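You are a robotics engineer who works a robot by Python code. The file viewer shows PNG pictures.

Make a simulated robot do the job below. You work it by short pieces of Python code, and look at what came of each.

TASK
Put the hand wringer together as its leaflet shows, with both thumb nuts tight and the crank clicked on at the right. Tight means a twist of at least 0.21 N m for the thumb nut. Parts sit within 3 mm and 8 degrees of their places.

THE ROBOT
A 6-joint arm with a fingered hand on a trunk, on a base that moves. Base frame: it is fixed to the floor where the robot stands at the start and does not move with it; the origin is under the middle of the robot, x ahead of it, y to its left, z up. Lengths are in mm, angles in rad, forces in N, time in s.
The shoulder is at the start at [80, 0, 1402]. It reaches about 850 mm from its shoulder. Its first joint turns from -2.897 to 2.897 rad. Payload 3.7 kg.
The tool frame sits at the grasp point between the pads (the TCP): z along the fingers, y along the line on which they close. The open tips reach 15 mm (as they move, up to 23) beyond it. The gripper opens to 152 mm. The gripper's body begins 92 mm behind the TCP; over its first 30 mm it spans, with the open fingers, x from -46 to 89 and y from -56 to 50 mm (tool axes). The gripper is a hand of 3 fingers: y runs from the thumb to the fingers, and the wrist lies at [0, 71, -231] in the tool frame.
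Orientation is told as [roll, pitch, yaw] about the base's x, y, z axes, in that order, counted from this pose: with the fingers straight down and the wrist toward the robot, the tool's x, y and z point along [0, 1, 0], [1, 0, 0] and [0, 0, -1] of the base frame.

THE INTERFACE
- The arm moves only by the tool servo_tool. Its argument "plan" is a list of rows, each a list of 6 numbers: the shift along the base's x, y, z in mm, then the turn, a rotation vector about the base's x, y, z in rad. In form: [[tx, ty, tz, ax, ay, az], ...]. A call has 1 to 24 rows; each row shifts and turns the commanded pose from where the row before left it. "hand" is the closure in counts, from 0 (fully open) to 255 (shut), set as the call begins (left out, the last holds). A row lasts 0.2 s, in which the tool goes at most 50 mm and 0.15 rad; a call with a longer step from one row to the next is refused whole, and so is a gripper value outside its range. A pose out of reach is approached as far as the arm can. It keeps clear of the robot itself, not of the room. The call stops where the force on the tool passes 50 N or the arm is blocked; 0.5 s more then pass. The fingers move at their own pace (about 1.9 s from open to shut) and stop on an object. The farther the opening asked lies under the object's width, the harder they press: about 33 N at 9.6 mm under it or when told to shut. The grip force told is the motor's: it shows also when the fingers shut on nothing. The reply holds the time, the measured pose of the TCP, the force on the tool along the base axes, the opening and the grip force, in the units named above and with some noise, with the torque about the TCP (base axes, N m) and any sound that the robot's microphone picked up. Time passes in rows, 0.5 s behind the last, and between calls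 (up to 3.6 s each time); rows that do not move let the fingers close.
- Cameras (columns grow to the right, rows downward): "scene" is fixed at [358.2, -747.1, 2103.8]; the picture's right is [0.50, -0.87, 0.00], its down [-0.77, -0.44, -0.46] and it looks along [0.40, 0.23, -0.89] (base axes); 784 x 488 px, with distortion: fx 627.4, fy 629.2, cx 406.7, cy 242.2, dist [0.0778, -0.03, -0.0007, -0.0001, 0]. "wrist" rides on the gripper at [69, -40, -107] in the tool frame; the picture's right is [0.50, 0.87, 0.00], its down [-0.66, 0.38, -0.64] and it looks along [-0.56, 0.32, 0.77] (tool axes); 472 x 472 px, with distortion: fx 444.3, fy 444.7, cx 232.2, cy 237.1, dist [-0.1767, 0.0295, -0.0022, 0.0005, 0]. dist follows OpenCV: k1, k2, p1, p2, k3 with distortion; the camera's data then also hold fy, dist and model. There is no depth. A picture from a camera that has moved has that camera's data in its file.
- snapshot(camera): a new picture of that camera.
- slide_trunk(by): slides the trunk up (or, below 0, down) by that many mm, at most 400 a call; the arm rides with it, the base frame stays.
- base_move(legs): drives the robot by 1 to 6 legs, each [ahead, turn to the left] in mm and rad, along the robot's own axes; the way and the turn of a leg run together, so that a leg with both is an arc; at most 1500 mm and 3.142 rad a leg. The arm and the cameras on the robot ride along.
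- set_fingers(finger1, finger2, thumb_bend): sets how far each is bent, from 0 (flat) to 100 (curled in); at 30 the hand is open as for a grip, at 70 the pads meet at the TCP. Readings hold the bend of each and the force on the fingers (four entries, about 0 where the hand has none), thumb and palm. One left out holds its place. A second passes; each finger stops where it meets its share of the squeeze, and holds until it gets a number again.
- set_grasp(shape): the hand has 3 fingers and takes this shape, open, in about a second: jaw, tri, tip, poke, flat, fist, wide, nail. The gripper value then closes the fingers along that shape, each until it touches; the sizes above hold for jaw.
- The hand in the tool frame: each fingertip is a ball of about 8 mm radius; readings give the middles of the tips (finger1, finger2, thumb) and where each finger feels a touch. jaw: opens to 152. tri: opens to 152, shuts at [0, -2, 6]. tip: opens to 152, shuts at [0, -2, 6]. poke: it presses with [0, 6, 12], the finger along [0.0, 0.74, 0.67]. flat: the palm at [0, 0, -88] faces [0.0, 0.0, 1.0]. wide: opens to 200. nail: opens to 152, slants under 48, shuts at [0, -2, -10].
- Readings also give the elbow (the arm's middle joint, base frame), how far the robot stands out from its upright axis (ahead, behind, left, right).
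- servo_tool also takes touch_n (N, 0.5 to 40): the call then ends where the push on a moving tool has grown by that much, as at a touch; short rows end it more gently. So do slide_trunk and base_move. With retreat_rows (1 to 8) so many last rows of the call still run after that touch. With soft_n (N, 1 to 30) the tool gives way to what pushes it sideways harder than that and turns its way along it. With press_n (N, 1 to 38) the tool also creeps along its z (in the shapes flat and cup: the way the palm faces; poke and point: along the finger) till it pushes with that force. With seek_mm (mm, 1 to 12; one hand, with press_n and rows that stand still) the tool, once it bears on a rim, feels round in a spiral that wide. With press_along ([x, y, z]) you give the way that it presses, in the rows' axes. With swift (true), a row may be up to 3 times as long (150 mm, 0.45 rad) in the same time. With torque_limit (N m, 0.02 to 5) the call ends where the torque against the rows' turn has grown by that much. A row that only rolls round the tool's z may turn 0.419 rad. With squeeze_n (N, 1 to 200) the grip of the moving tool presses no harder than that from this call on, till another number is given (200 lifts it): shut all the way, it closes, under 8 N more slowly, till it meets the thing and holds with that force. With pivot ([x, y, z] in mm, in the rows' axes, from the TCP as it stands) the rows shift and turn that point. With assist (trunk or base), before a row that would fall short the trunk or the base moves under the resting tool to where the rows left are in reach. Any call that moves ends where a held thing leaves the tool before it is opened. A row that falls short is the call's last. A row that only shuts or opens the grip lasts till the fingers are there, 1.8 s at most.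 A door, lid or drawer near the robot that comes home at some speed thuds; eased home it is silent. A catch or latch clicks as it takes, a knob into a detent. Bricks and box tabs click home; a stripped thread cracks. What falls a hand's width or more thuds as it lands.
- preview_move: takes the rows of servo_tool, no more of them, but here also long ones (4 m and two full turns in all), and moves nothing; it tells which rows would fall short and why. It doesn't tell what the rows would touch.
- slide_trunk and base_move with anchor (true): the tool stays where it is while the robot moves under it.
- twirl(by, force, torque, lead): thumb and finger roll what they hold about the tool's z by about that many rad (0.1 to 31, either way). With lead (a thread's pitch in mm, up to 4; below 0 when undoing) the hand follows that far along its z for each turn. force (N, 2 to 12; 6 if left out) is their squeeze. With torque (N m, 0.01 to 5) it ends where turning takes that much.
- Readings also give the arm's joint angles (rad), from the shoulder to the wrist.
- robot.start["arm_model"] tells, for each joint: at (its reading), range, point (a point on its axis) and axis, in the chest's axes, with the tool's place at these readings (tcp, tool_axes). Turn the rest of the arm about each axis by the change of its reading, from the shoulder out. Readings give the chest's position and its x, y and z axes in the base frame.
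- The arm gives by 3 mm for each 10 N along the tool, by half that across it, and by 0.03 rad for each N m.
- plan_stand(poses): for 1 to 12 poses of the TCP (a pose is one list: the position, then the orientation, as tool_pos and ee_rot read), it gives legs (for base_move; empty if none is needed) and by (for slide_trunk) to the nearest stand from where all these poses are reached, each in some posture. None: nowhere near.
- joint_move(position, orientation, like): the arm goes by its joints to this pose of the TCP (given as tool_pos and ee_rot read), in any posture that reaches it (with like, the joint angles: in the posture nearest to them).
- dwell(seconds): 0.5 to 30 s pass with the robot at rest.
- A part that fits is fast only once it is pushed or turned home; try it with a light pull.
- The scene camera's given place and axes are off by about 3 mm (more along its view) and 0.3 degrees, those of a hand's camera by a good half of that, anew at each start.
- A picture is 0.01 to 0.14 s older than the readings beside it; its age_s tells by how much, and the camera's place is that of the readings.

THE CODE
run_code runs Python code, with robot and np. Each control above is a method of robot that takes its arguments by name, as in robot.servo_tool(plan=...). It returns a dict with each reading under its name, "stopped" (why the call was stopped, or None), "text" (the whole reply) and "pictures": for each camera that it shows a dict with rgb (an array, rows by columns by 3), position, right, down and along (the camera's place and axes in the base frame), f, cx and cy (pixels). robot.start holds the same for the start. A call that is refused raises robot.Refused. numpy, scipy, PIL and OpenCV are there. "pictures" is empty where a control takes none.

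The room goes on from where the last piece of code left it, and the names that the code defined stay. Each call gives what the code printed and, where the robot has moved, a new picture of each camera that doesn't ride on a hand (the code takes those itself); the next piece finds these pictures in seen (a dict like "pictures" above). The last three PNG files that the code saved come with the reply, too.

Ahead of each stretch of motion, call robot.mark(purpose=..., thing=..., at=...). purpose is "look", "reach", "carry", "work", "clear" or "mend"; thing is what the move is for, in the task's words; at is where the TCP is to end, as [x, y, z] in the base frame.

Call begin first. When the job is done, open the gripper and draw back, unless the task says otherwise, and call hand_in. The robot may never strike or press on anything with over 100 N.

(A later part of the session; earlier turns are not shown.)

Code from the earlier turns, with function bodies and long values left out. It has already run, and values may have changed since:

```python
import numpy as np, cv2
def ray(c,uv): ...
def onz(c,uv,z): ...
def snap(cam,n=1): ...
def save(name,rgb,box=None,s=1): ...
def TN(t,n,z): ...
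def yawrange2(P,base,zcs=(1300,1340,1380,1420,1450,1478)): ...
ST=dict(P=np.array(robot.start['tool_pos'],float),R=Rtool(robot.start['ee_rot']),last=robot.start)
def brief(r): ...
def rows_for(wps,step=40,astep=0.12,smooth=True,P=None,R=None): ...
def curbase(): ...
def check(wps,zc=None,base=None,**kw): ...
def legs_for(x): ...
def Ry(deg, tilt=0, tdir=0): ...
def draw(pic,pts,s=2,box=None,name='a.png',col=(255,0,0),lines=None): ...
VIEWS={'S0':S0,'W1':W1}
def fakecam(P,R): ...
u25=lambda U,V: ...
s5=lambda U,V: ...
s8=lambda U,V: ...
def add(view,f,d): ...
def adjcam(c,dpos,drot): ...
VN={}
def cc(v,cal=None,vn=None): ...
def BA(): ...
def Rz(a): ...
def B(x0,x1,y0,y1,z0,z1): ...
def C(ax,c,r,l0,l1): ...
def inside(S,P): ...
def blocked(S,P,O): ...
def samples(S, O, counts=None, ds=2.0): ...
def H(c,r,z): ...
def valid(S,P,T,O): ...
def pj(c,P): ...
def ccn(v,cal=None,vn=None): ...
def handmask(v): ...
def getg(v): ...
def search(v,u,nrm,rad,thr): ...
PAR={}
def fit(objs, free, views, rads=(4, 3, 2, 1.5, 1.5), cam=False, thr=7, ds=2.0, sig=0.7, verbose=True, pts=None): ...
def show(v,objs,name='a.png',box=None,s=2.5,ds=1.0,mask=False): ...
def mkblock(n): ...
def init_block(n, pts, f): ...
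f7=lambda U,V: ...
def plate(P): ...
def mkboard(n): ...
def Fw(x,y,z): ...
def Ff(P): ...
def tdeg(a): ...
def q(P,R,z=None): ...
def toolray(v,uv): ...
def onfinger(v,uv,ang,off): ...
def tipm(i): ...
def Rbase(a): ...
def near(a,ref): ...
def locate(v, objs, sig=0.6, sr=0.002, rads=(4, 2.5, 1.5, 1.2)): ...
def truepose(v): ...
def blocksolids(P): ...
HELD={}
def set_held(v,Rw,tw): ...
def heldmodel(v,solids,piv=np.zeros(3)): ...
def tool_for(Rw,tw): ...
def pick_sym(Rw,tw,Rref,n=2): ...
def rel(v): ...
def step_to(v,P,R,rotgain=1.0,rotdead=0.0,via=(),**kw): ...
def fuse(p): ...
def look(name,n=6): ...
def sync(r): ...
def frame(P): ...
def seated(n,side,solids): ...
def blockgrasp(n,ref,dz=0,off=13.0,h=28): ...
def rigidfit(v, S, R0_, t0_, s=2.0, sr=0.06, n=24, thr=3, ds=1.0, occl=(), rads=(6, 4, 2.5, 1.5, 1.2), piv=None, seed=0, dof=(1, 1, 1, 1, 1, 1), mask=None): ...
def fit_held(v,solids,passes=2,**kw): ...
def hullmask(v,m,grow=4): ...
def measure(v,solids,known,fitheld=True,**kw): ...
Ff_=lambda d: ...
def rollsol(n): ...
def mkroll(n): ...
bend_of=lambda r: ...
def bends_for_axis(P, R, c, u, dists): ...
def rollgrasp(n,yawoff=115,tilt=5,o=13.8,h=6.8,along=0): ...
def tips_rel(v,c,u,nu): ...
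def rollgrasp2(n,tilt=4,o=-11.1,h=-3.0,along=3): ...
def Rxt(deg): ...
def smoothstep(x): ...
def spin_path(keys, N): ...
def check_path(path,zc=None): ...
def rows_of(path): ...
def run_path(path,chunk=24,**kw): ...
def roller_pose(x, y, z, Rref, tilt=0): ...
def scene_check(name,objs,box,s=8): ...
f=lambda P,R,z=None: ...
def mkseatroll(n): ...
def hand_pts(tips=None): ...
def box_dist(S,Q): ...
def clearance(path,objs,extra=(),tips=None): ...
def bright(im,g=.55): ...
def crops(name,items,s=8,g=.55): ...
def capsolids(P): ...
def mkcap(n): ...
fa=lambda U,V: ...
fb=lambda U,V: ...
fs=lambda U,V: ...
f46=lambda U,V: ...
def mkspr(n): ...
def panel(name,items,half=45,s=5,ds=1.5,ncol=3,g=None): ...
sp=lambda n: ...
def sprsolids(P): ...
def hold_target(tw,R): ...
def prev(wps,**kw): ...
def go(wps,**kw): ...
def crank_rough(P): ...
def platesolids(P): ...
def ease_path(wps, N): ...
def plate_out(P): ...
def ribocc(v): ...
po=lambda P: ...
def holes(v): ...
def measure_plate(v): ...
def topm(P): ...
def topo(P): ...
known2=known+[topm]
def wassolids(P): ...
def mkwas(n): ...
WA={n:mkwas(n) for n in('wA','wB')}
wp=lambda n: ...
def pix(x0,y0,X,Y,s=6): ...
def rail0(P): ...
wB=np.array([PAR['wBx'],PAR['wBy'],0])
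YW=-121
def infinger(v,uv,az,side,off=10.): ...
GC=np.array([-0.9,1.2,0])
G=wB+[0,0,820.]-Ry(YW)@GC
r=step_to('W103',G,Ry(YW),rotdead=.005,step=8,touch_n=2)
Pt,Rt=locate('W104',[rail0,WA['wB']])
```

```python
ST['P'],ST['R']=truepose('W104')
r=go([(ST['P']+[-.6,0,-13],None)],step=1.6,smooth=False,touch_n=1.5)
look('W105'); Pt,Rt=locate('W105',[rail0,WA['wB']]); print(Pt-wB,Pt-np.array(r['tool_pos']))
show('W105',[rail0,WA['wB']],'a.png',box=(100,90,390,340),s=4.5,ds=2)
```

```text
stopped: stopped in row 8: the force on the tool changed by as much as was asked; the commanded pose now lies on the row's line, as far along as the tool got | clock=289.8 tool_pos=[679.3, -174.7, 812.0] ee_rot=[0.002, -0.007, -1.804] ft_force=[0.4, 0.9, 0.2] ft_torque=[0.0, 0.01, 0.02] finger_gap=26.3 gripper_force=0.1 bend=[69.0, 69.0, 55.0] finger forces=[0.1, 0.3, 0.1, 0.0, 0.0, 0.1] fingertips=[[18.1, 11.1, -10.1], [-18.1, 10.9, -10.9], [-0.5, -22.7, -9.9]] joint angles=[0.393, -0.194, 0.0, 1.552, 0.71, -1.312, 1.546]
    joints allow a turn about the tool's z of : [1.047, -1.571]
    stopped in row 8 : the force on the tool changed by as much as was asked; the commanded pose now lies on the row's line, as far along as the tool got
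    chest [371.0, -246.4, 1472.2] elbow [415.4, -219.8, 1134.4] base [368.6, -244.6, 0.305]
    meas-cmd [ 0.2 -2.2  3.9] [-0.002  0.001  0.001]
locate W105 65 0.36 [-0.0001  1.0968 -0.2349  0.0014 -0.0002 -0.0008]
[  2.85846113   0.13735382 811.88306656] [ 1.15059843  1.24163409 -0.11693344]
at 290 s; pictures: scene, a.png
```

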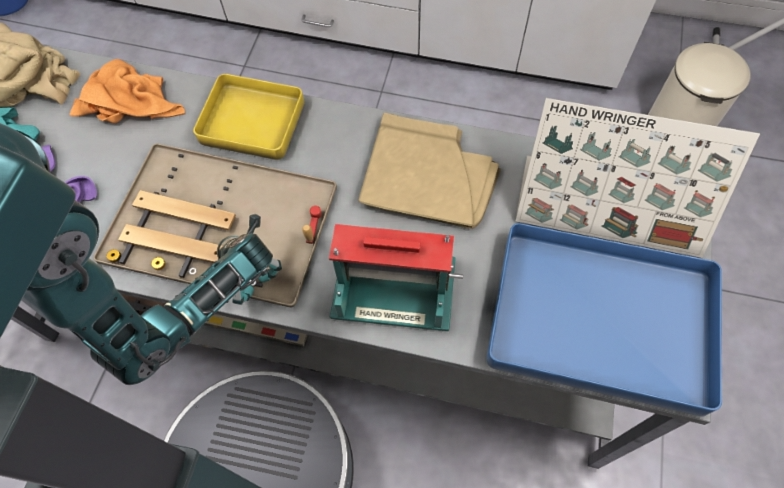

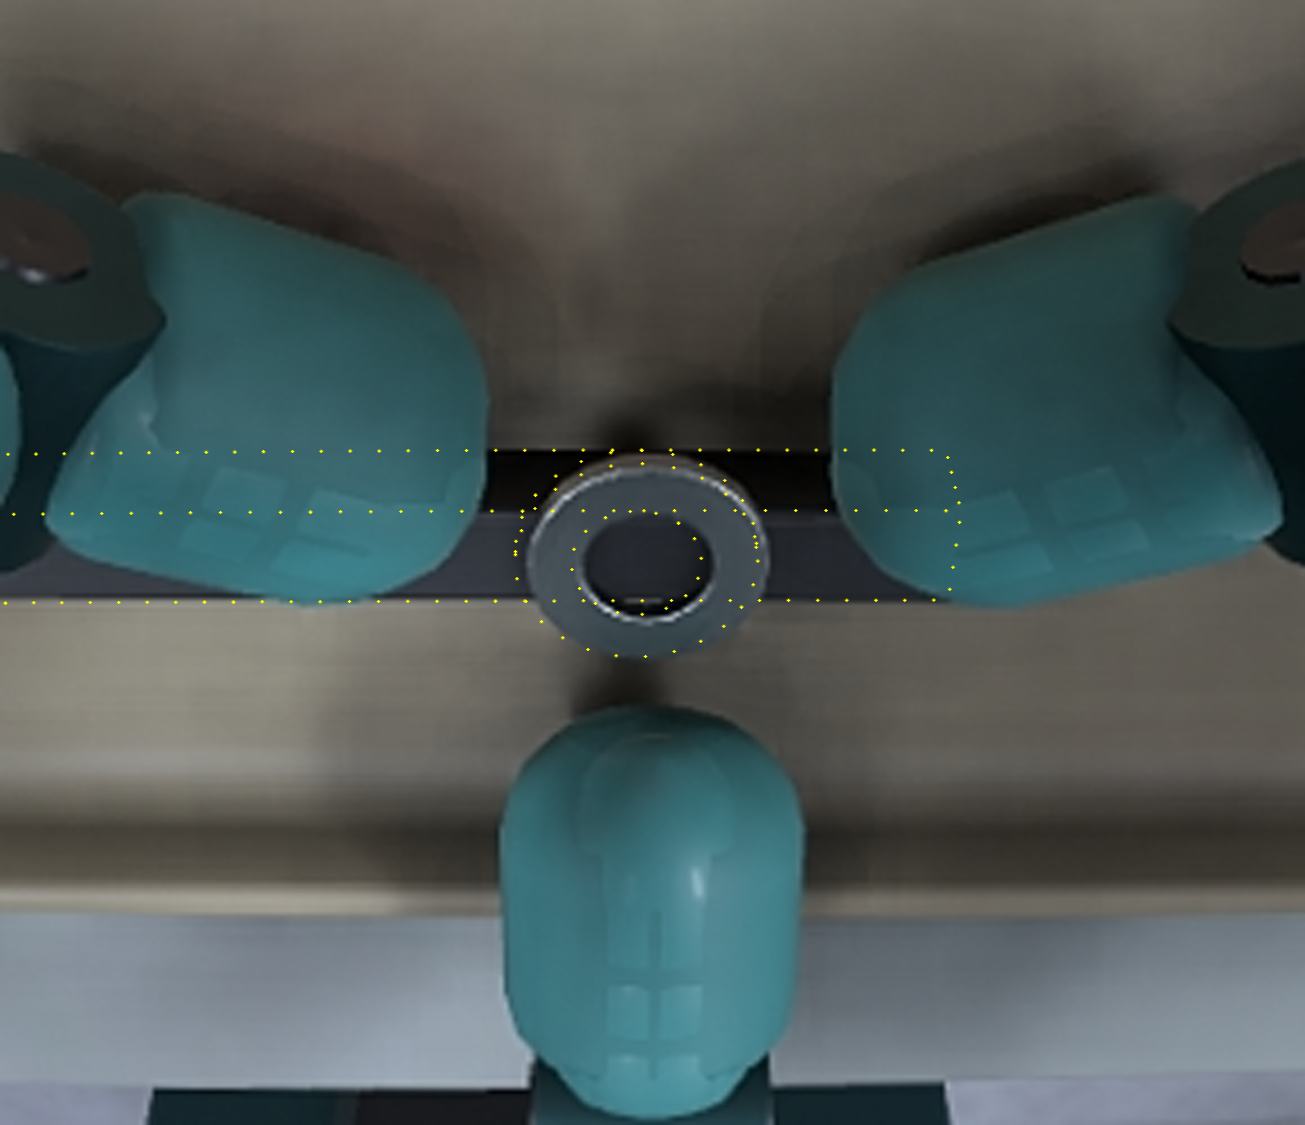

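```python
r=robot.servo_tool(plan=[[0]*6]*5,hand=255,squeeze_n=5); ST['last']=r; brief(r)
look('W106'); VN['W106']=VN['W105'].copy()
show('W106',[rail0,WA['wB']],'a.png',box=(150,120,340,300),s=6.5,ds=2)
```

```text
stopped: None | clock=291.8 tool_pos=[678.0, -174.5, 811.1] ee_rot=[0.002, -0.007, -1.804] ft_force=[-0.7, 0.3, -0.7] ft_torque=[-0.03, 0.02, -0.01] finger_gap=9.3 gripper_force=4.8 bend=[73.0, 72.0, 60.0] finger forces=[5.0, 5.2, 0.0, 0.0, 4.4, 0.0] fingertips=[[10.3, 6.1, -8.9], [-11.8, 7.2, -10.3], [0.2, -12.7, -10.2]] joint angles=[0.396, -0.195, 0.0, 1.553, 0.71, -1.312, 1.545]
    mean force : [-0.01, -0.16, 0.67]
    touch : [[7.3, 3.0, -1.9], [-7.8, 4.0, -2.2], [1.9, -8.0, -1.8]]
    joints allow a turn about the tool's z of : [1.047, -1.571]
    chest [370.9, -246.3, 1472.2] elbow [415.1, -223.3, 1132.8] base [368.6, -244.6, 0.305]
at 292 s; pictures: scene, a.png
```

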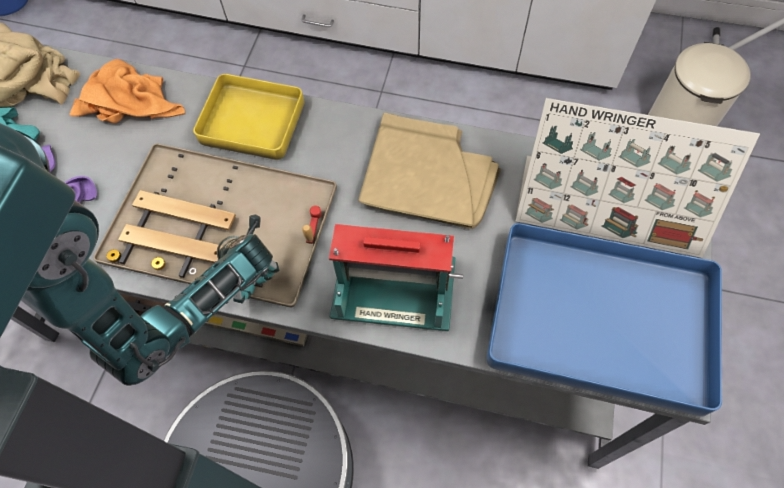

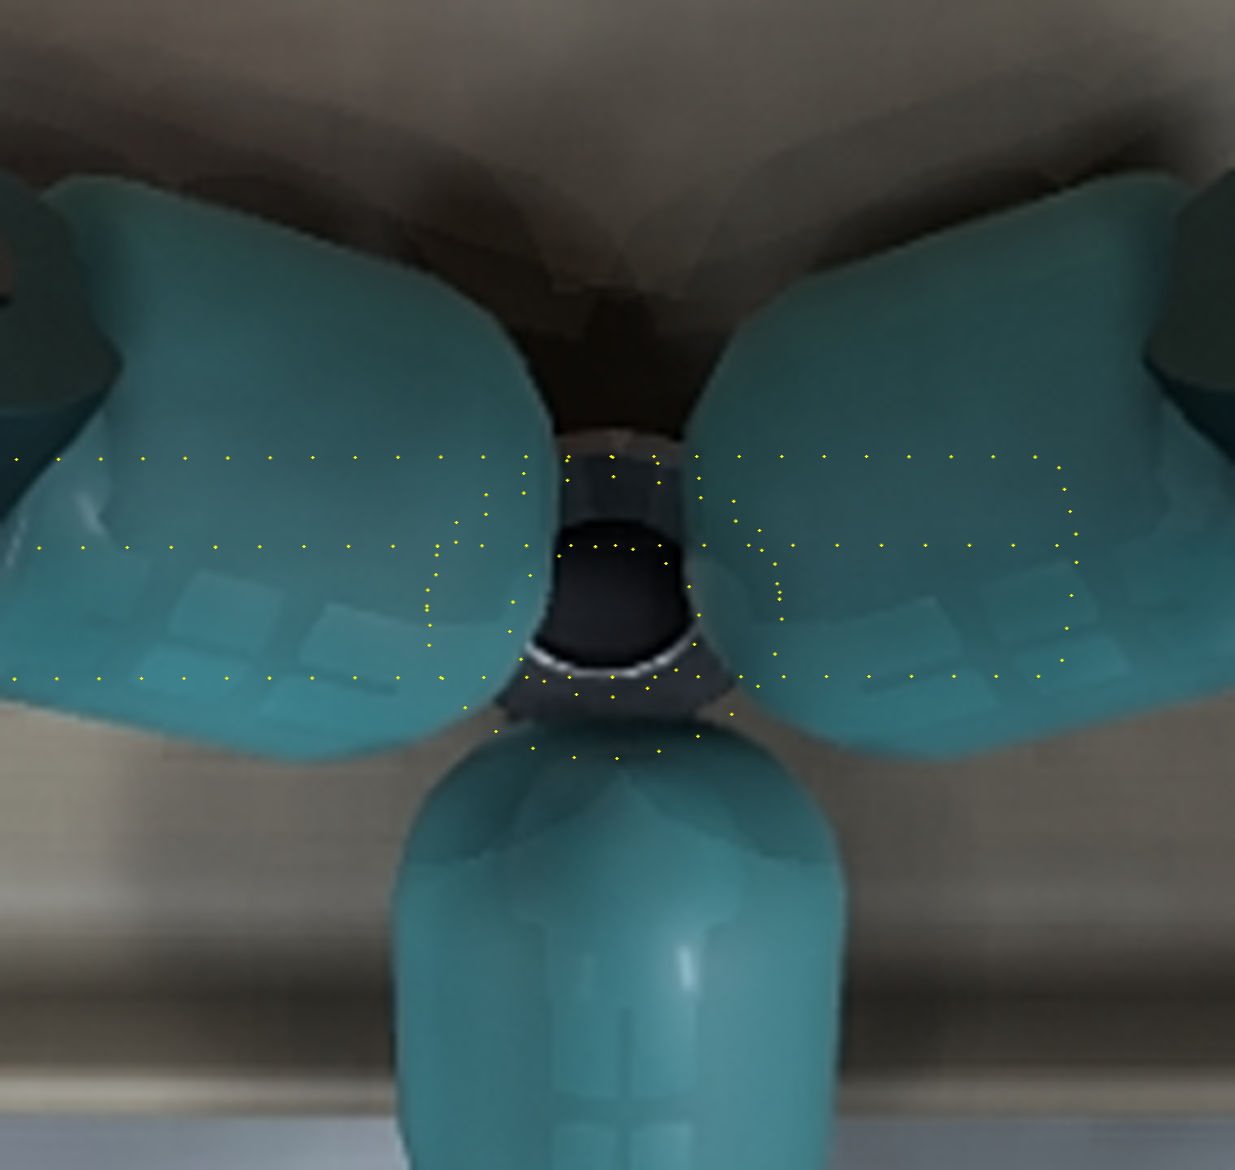

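```python
ST['P'],ST['R']=truepose('W106'); P0=ST['P']
robot.mark(purpose='carry',thing='first washer',at=[float(x) for x in Fw(-PAR['X'],-PAR['sy'],1010)])
r=go([(P0+[0,0,40],None)],step=8,smooth=False)
look('W107'); Pt,Rt=truepose('W107')
HELD['R']=np.diag([1.,-1,-1]); HELD['t']=np.array([-.3,.5,-2.2]); m=heldmodel('W107',wassolids)
show('W107',[m],'a.png',box=(190,150,300,260),s=10,ds=1.5)
```

```text
stopped: None | clock=293.1 tool_pos=[678.4, -174.0, 851.3] ee_rot=[0.002, -0.007, -1.804] ft_force=[-0.8, -0.3, -0.9] ft_torque=[0.04, 0.02, 0.02] finger_gap=9.9 gripper_force=4.7 bend=[73.0, 72.0, 60.0] finger forces=[4.8, 5.0, 0.1, 0.0, 2.9, 0.0] fingertips=[[10.3, 6.1, -8.9], [-11.8, 7.2, -10.3], [0.2, -12.7, -10.2]] joint angles=[0.391, -0.227, 0.0, 1.737, 0.691, -1.428, 1.648]
    touch : [[6.7, 2.5, -2.3], [-9.0, 3.5, -3.0], [0.6, -7.9, -3.1]]
    joints allow a turn about the tool's z of : [1.047, -1.047]
    chest [370.7, -246.3, 1472.2] elbow [403.1, -218.1, 1131.6] base [368.6, -244.6, 0.305]
    meas-cmd [-1.1 -0.7  0.9] [-0.002  0.     0.002]
at 293 s; pictures: scene, a.png
```

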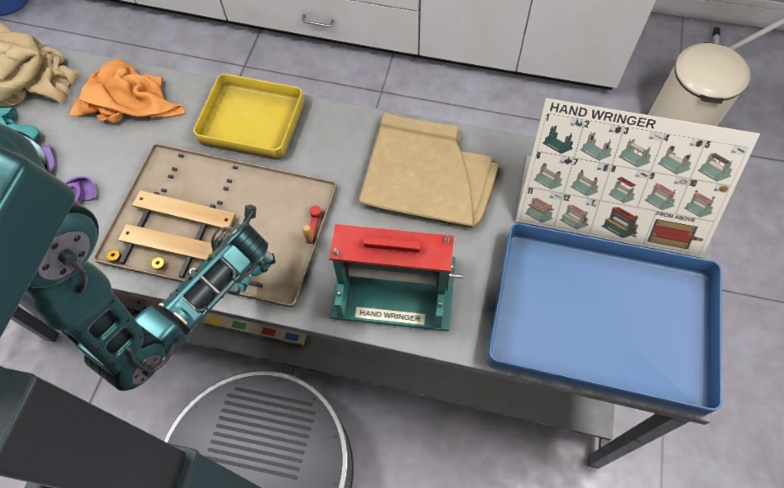

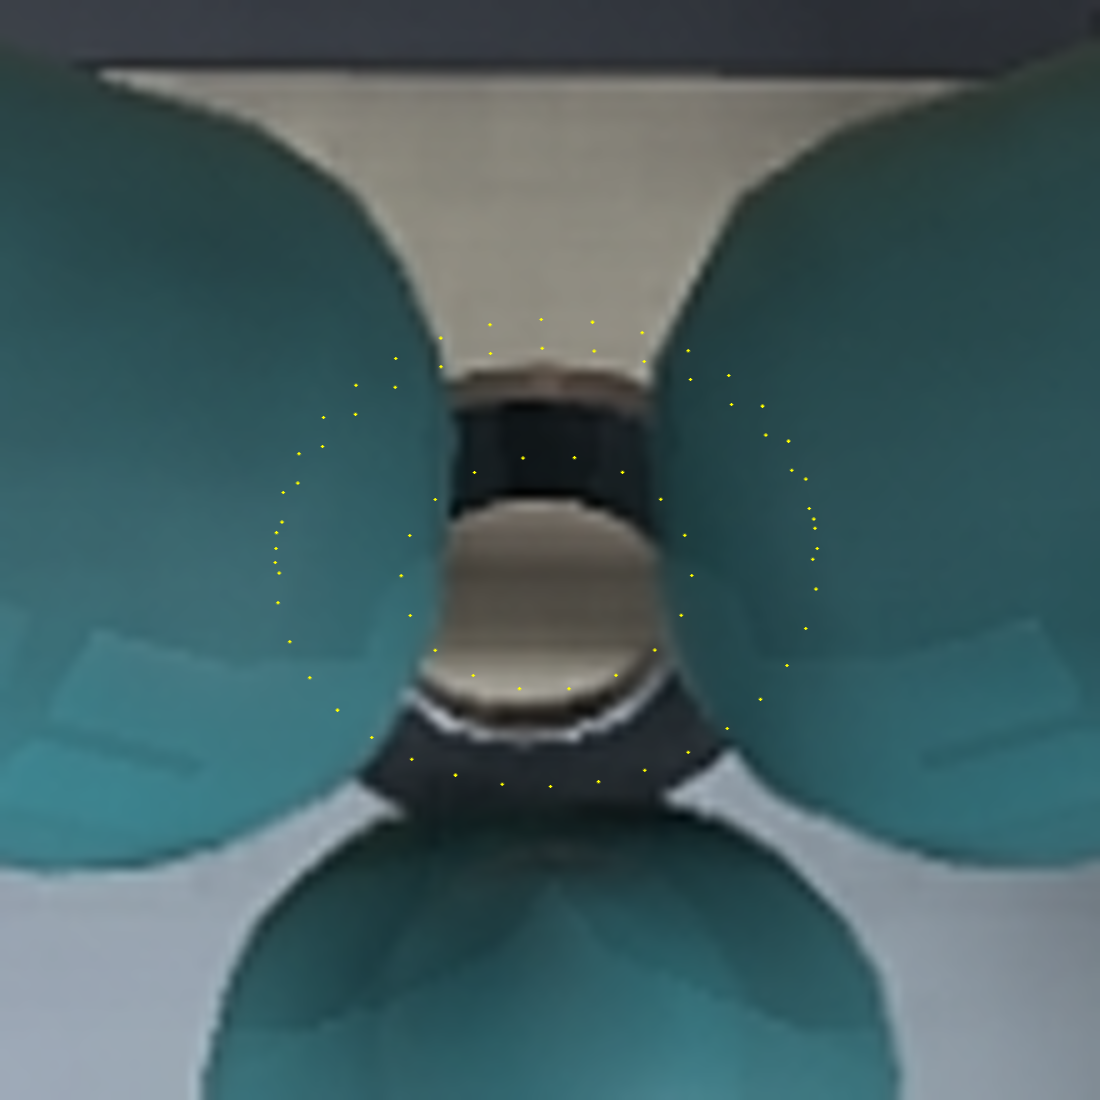

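```python
def held_from_pixel(v,uv,ztop):
    Pt,Rt=truepose(v); c=ccn(v); o=Rt.T@(c['position']-Pt); d=Rt.T@ray(c,[uv])[0]; return o+d*(ztop-o[2])/d[2]
def was_fit(v,zb,uv):
    p=held_from_pixel(v,uv,zb-PAR['wt']); HELD['R']=np.diag([1.,-1,-1]); HELD['t']=np.array([p[0],p[1],zb]); print('washer in tool',HELD['t'].round(2)); return heldmodel(v,wassolids)
m=was_fit('W107',-3.7,pix(190,150,534,616,10))
show('W107',[m],'b.png',box=(190,150,300,260),s=8,ds=1.5)
studL=Fw(-PAR['X'],-PAR['sy'],0); studR=Fw(PAR['X'],PAR['sy'],0)
Rh=Ry(-152); Ph=hold_target(studL+[0,0,PAR['zst']+8],Rh)
w=[(TN(400,598,935),Ry(-127)),(TN(480,606,1015),Ry(-141)),(Ph+(TN(-25,0,0)-TN(0,0,0))+[0,0,12],Rh),(Ph,Rh)]
path=ease_path(w,13); check_path(path); clearance(path,[frame,topm])
t=robot.preview_move(plan=rows_of(path+[(Ph-[0,0,25],Rh)]))['text']; print(t)
if t.startswith('every'):
    r=run_path(path); brief(r)
    look('W108'); locate('W108',known2); m=heldmodel('W108',wassolids); rel('W108')
    show('W108',[frame,topm,m],'a.png',s=2.8,ds=3)
```

```text
washer in tool [-0.82  0.36 -3.7 ]
['0.56/441/1.7', '0.51/427/1.7', '0.43/407/1.8', '0.34/385/1.8', '0.26/368/1.9', '0.19/355/2.0', '0.12/347/2.0', '0.08/346/2.1', '0.06/348/2.1', '0.06/356/2.2', '0.05/369/2.1', '0.07/383/2.1', '0.07/390/2.1'] max step 31.8 0.088
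clear 106(4) 112(4) 122(4) 111(8) 95(8) 75(7) 59(7) 46(7) 34(6) 20(6) 16(5) 9(5) 7(5)
every row is in reach
fingertips at the last pose, as now bent (base frame): [[762.0, -377.0, 1014.0], [745.0, -362.0, 1015.0], [767.0, -356.0, 1015.0]]
  row 24 err [-0.4 -1.7  2.9] F [-1.0, -0.7, 0.2] fingers [4.1, 4.2, 0.0, 0.0, 2.5, 0.0] [[6.8, 1.4, -1.4], [-7.8, 1.9, -2.4], [1.0, -8.6, -0.8]]
stopped: None | clock=296.1 tool_pos=[758.1, -366.2, 1031.5] ee_rot=[-0.003, -0.003, -2.351] ft_force=[-1.0, -0.7, 0.2] ft_torque=[0.01, 0.0, 0.04] finger_gap=9.1 gripper_force=4.9 bend=[73.0, 73.0, 60.0] finger forces=[4.1, 4.2, 0.0, 0.0, 2.5, 0.0] fingertips=[[9.6, 5.1, -10.5], [-11.8, 7.2, -10.3], [0.0, -13.4, -8.5]] joint angles=[0.941, 0.169, 0.0, 2.005, 0.747, -1.941, 2.087]
    touch : [[6.8, 1.4, -1.4], [-7.8, 1.9, -2.4], [1.0, -8.6, -0.8]]
    joints allow a turn about the tool's z of : [1.047, 0.0]
    chest [370.7, -246.5, 1472.3] elbow [520.3, -278.2, 1143.7] base [368.6, -244.6, 0.305]
locate W108 152 0.17 [ 0.3876  0.589   0.6748  0.0006 -0.0011 -0.0009]
part in frame [-103.9   -25.85 1035.99] rot deg [-0.17  0.18 22.  ]
at 296 s; pictures: scene, b.png, a.png
```

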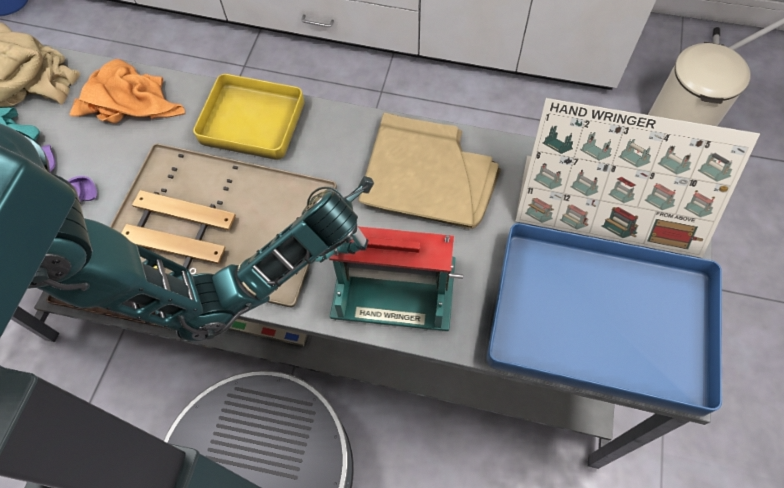

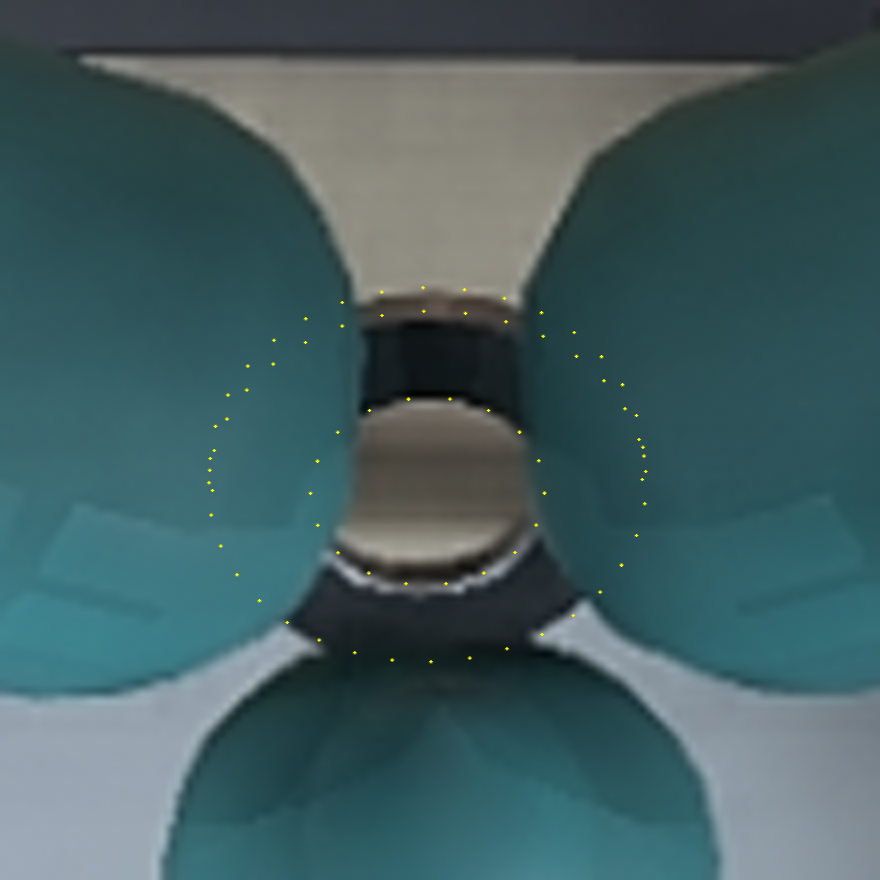

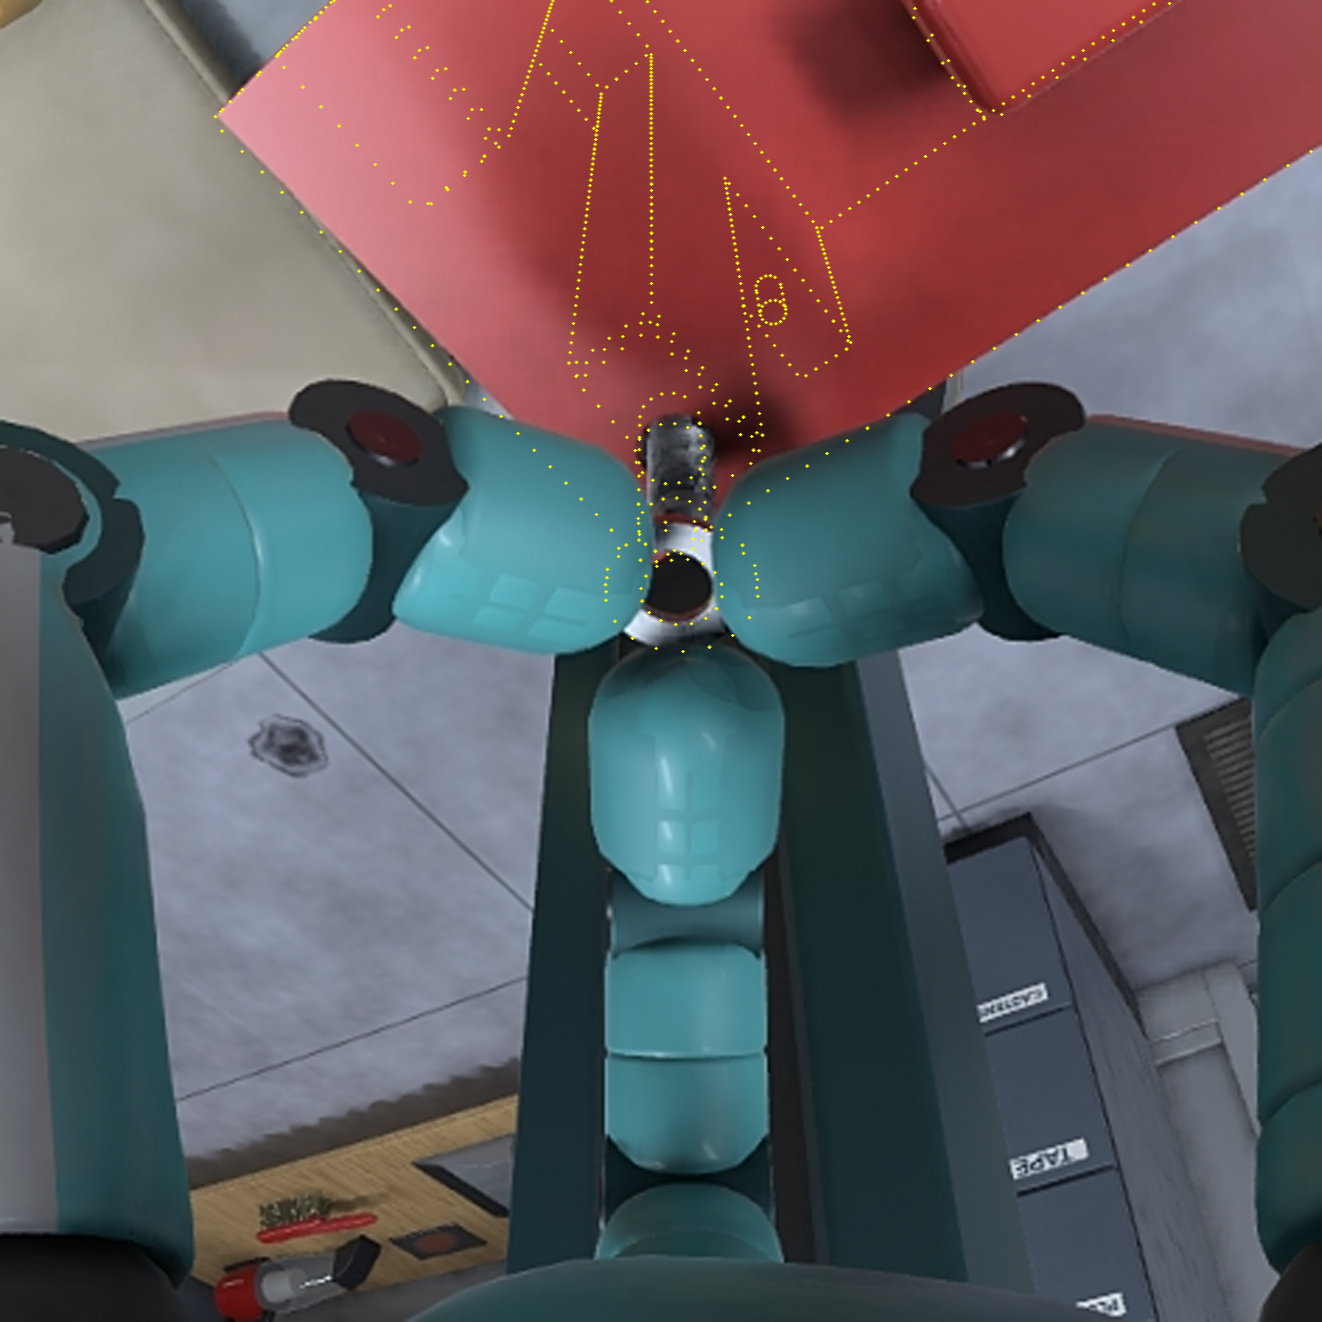

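```python
def studm(side):
    def m(P): return [C(2,(0,0),P['sr'],1007.85,P['zst']-.8)],np.eye(3),Fw(side*P['X'],side*P['sy'],0)
    return m
fit([(topo,None)],dict(tpx=.6,tpy=.6,tpa=.004),['W100'],ds=1.)
locate('W108',known2); rel('W108')
show('W108',[studm(-1),m,topo],'a.png',box=(195,130,295,240),s=11,ds=1.2)
save('b.png',bright(VIEWS['W108']['rgb'],.6),(195,130,295,240),11)
```

```text
n 236 median|r| 0.15 tpx=0.1(0.1) tpy=0.0(0.0) tpa=-0.0008(0.0005)
locate W108 163 0.14 [ 0.385   0.989   0.8484  0.0022 -0.0002  0.0001]
part in frame [-104.4   -25.76 1036.27] rot deg [-0.16  0.29 22.06]
at 296 s; pictures: a.png, b.png
```

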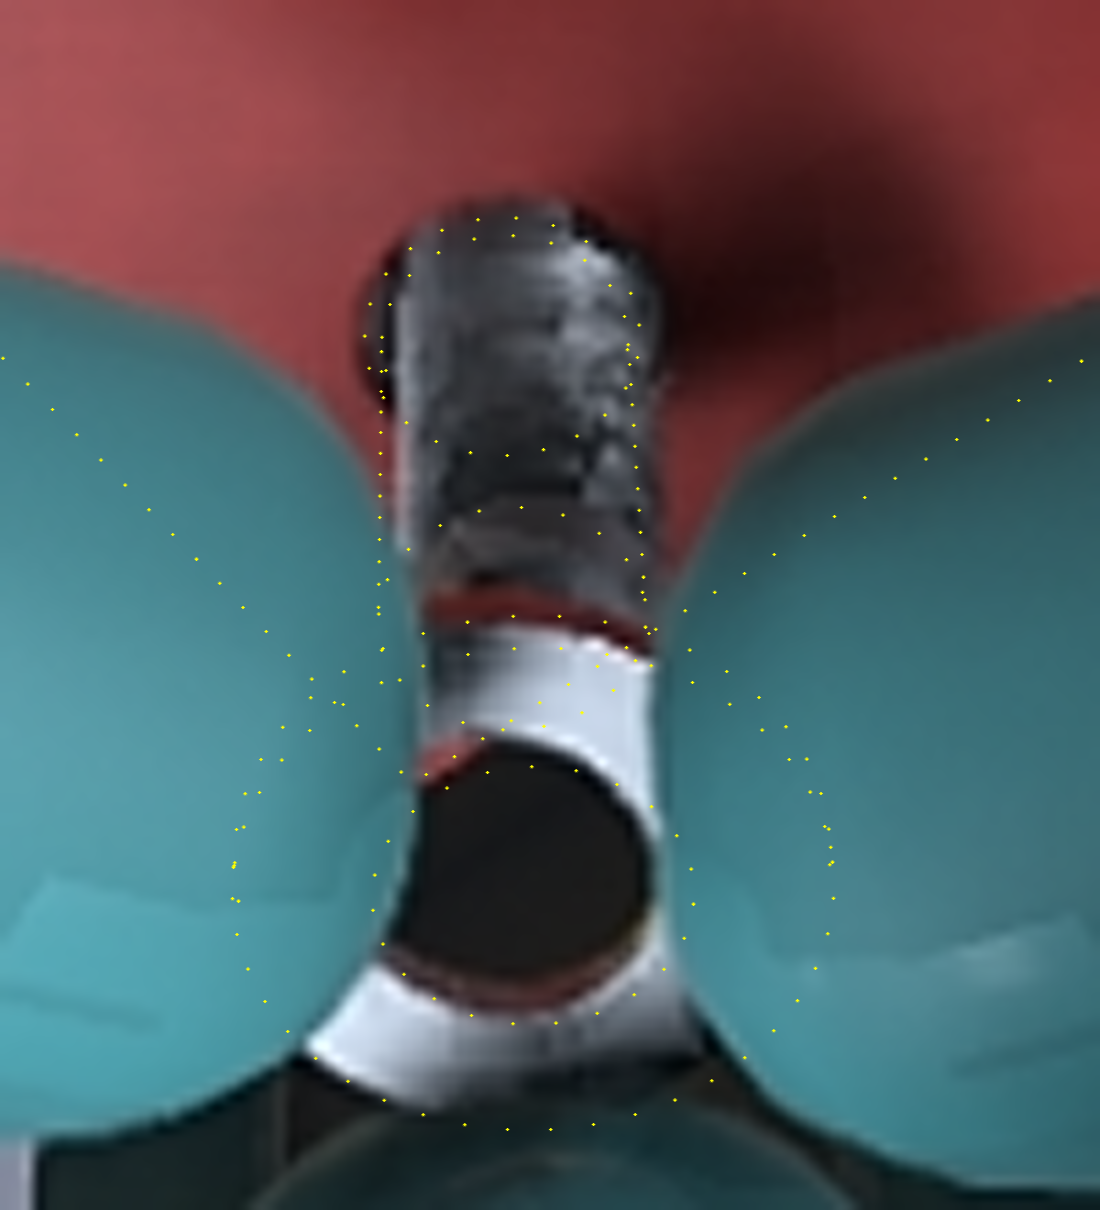

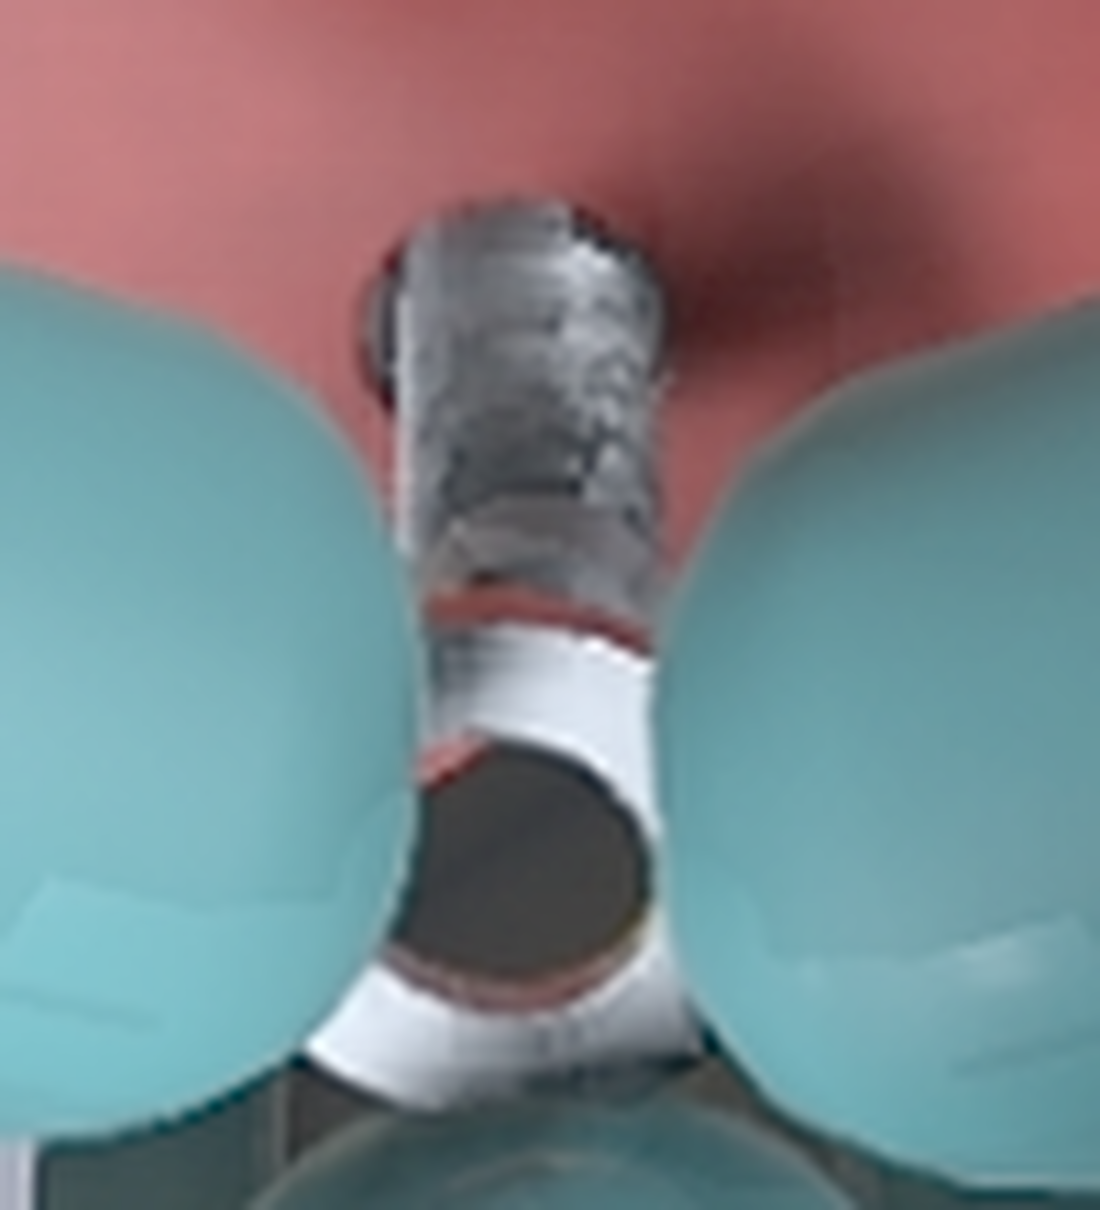

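```python
m=was_fit('W108',-3.2,pix(195,130,503,872,11))
Pt,Rt=truepose('W108')
st=onz(ccn('W108'),[pix(195,130,536,622,11)],PAR['zst']-.8)[0]; print(Ff(st))
hw=Pt+Rt@HELD['t']; print('washer - stud',(hw-st).round(2),'tool',(Rt.T@(hw-st)).round(2))
d=st-hw; d[2]=PAR['zst']+2.5-hw[2]
ST['P'],ST['R']=Pt,Rt
r=go([(Pt+d*[.8,.8,.5],None),(Pt+d*[.8,.8,1],None)],step=3.2,smooth=False)
look('W109'); locate('W109',known2); m=heldmodel('W109',wassolids); rel('W109')
show('W109',[studm(-1),m,topo],'a.png',box=(195,130,295,240),s=11,ds=1.2)
```

```text
washer in tool [-0.8  -0.57 -3.2 ]
[-104.60392318  -26.61849808 1023.45819301]
washer - stud [ 1.54  0.8  12.31] tool [  0.46  -1.62 -12.32]
stopped: None | clock=297.2 tool_pos=[757.3, -365.6, 1021.7] ee_rot=[-0.002, -0.006, -2.351] ft_force=[-0.1, 0.0, 0.5] ft_torque=[0.04, 0.03, -0.03] finger_gap=9.6 gripper_force=4.5 bend=[73.0, 73.0, 60.0] finger forces=[4.1, 4.8, 0.0, 0.0, 3.9, 0.0] fingertips=[[9.6, 5.1, -10.5], [-11.8, 7.2, -10.3], [0.0, -13.4, -8.5]] joint angles=[0.942, 0.154, 0.0, 1.986, 0.737, -1.915, 2.058]
    touch : [[6.7, 0.9, -1.8], [-8.4, 2.6, -2.7], [1.2, -9.1, -2.1]]
    joints allow a turn about the tool's z of : [1.047, -0.175]
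    chest [370.9, -246.4, 1472.3] elbow [515.4, -274.8, 1143.4] base [368.6, -244.6, 0.305]
    meas-cmd [-1.6  0.6 -1.9] [-0.005  0.    -0.   ]
locate W109 143 0.16 [0.8139 0.8559 0.7147 0.0019 0.     0.001 ]
part in frame [-105.28  -26.04 1025.27] rot deg [-0.32  0.21 22.09]
at 297 s; pictures: scene, a.png
```

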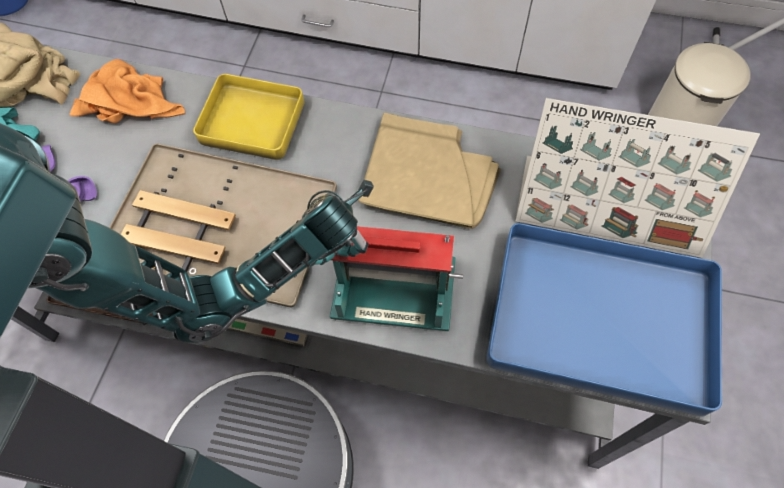

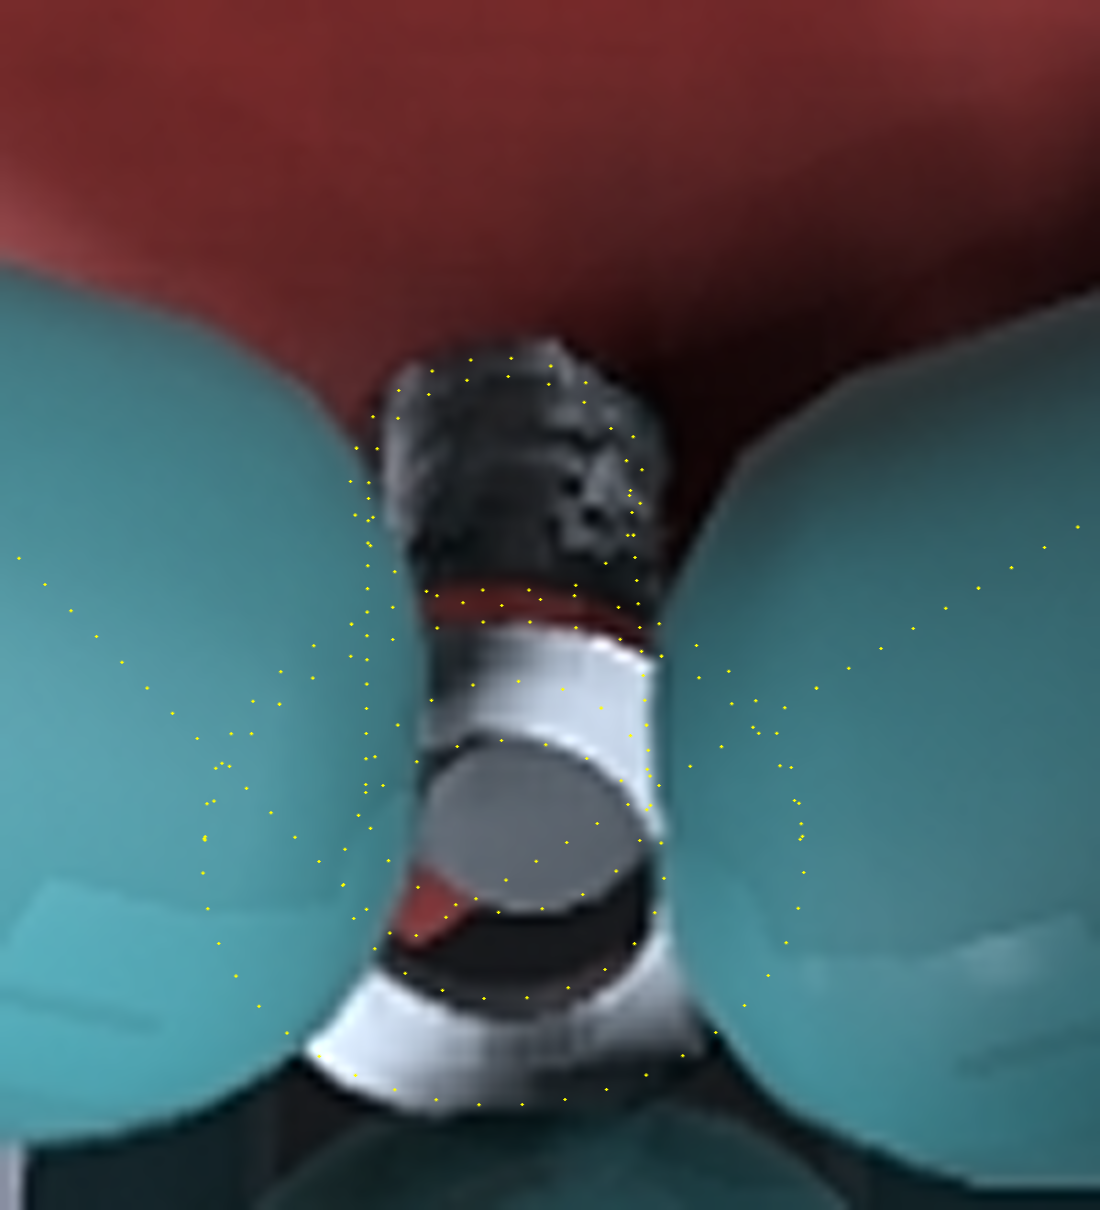

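```python
Pt,Rt=truepose('W109'); ST['P'],ST['R']=Pt,Rt
right=Rt@np.array([.5,.866,0]); right[2]=0
r=go([(Pt+right*1.0,None)],quiet=True)
look('W110'); VN['W110']=VN['W109'].copy()
show('W110',[],'b.png',box=(215,165,275,235),s=11,ds=1.2)
print(r['tool_pos'])
```

```text
[756.8, -366.2, 1021.5]
at 298 s; pictures: scene, b.png
```

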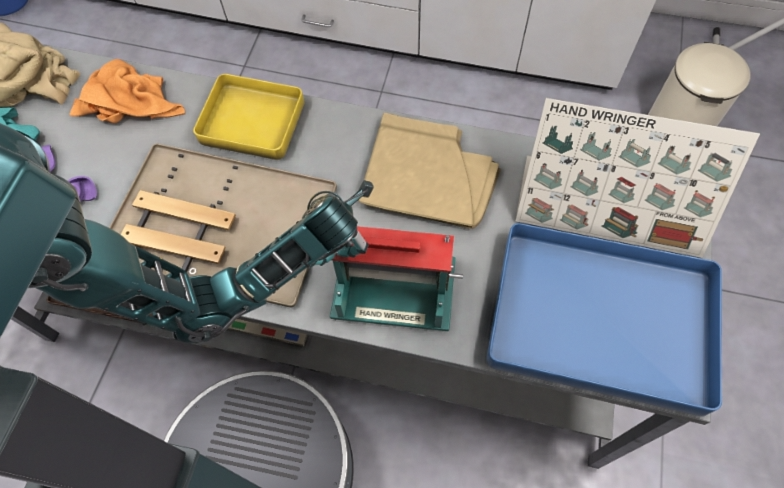

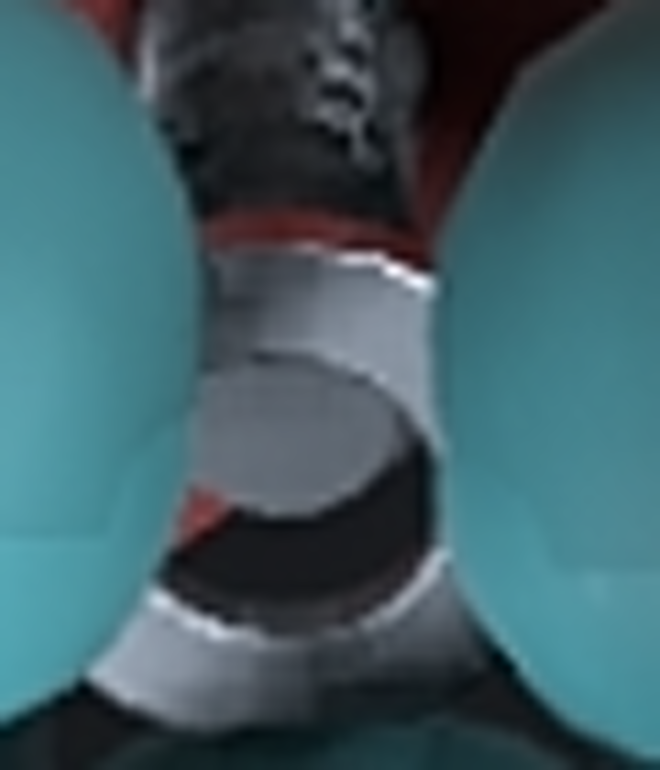

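```python
r=go([(ST['P']+[0,0,-11],None)],step=2.2,smooth=False,touch_n=2)
look('W111'); locate('W111',known2); rel('W111')
show('W111',[],'b.png',box=(195,130,295,260),s=8,ds=1.2)
```

```text
stopped: stopped in row 4: the force on the tool changed by as much as was asked; the commanded pose now lies on the row's line, as far along as the tool got | clock=299.1 tool_pos=[758.3, -366.3, 1016.9] ee_rot=[-0.004, -0.005, -2.351] ft_force=[0.1, 0.2, 0.2] ft_torque=[0.01, 0.02, -0.02] finger_gap=9.3 gripper_force=4.7 bend=[73.0, 73.0, 60.0] finger forces=[3.6, 4.1, 0.0, 0.0, 4.8, 0.0] fingertips=[[9.6, 5.1, -10.5], [-11.8, 7.2, -10.3], [0.5, -13.3, -9.3]] joint angles=[0.944, 0.148, 0.0, 1.972, 0.733, -1.902, 2.044]
    touch : [[7.0, 0.9, -2.1], [-7.8, 2.2, -2.8], [2.5, -9.6, -2.2]]
    joints allow a turn about the tool's z of : [1.047, -0.175]
    stopped in row 4 : the force on the tool changed by as much as was asked; the commanded pose now lies on the row's line, as far along as the tool got
    chest [371.0, -246.4, 1472.2] elbow [515.7, -274.0, 1142.0] base [368.6, -244.6, 0.305]
    meas-cmd [-0.3  0.2  5.8] [-0.001 -0.    -0.001]
locate W111 134 0.18 [-0.1037  0.2965  0.1172  0.0019  0.0001  0.0018]
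part in frame [-103.88  -26.47 1020.69] rot deg [-0.3   0.25 22.11]
at 299 s; pictures: scene, b.png
```

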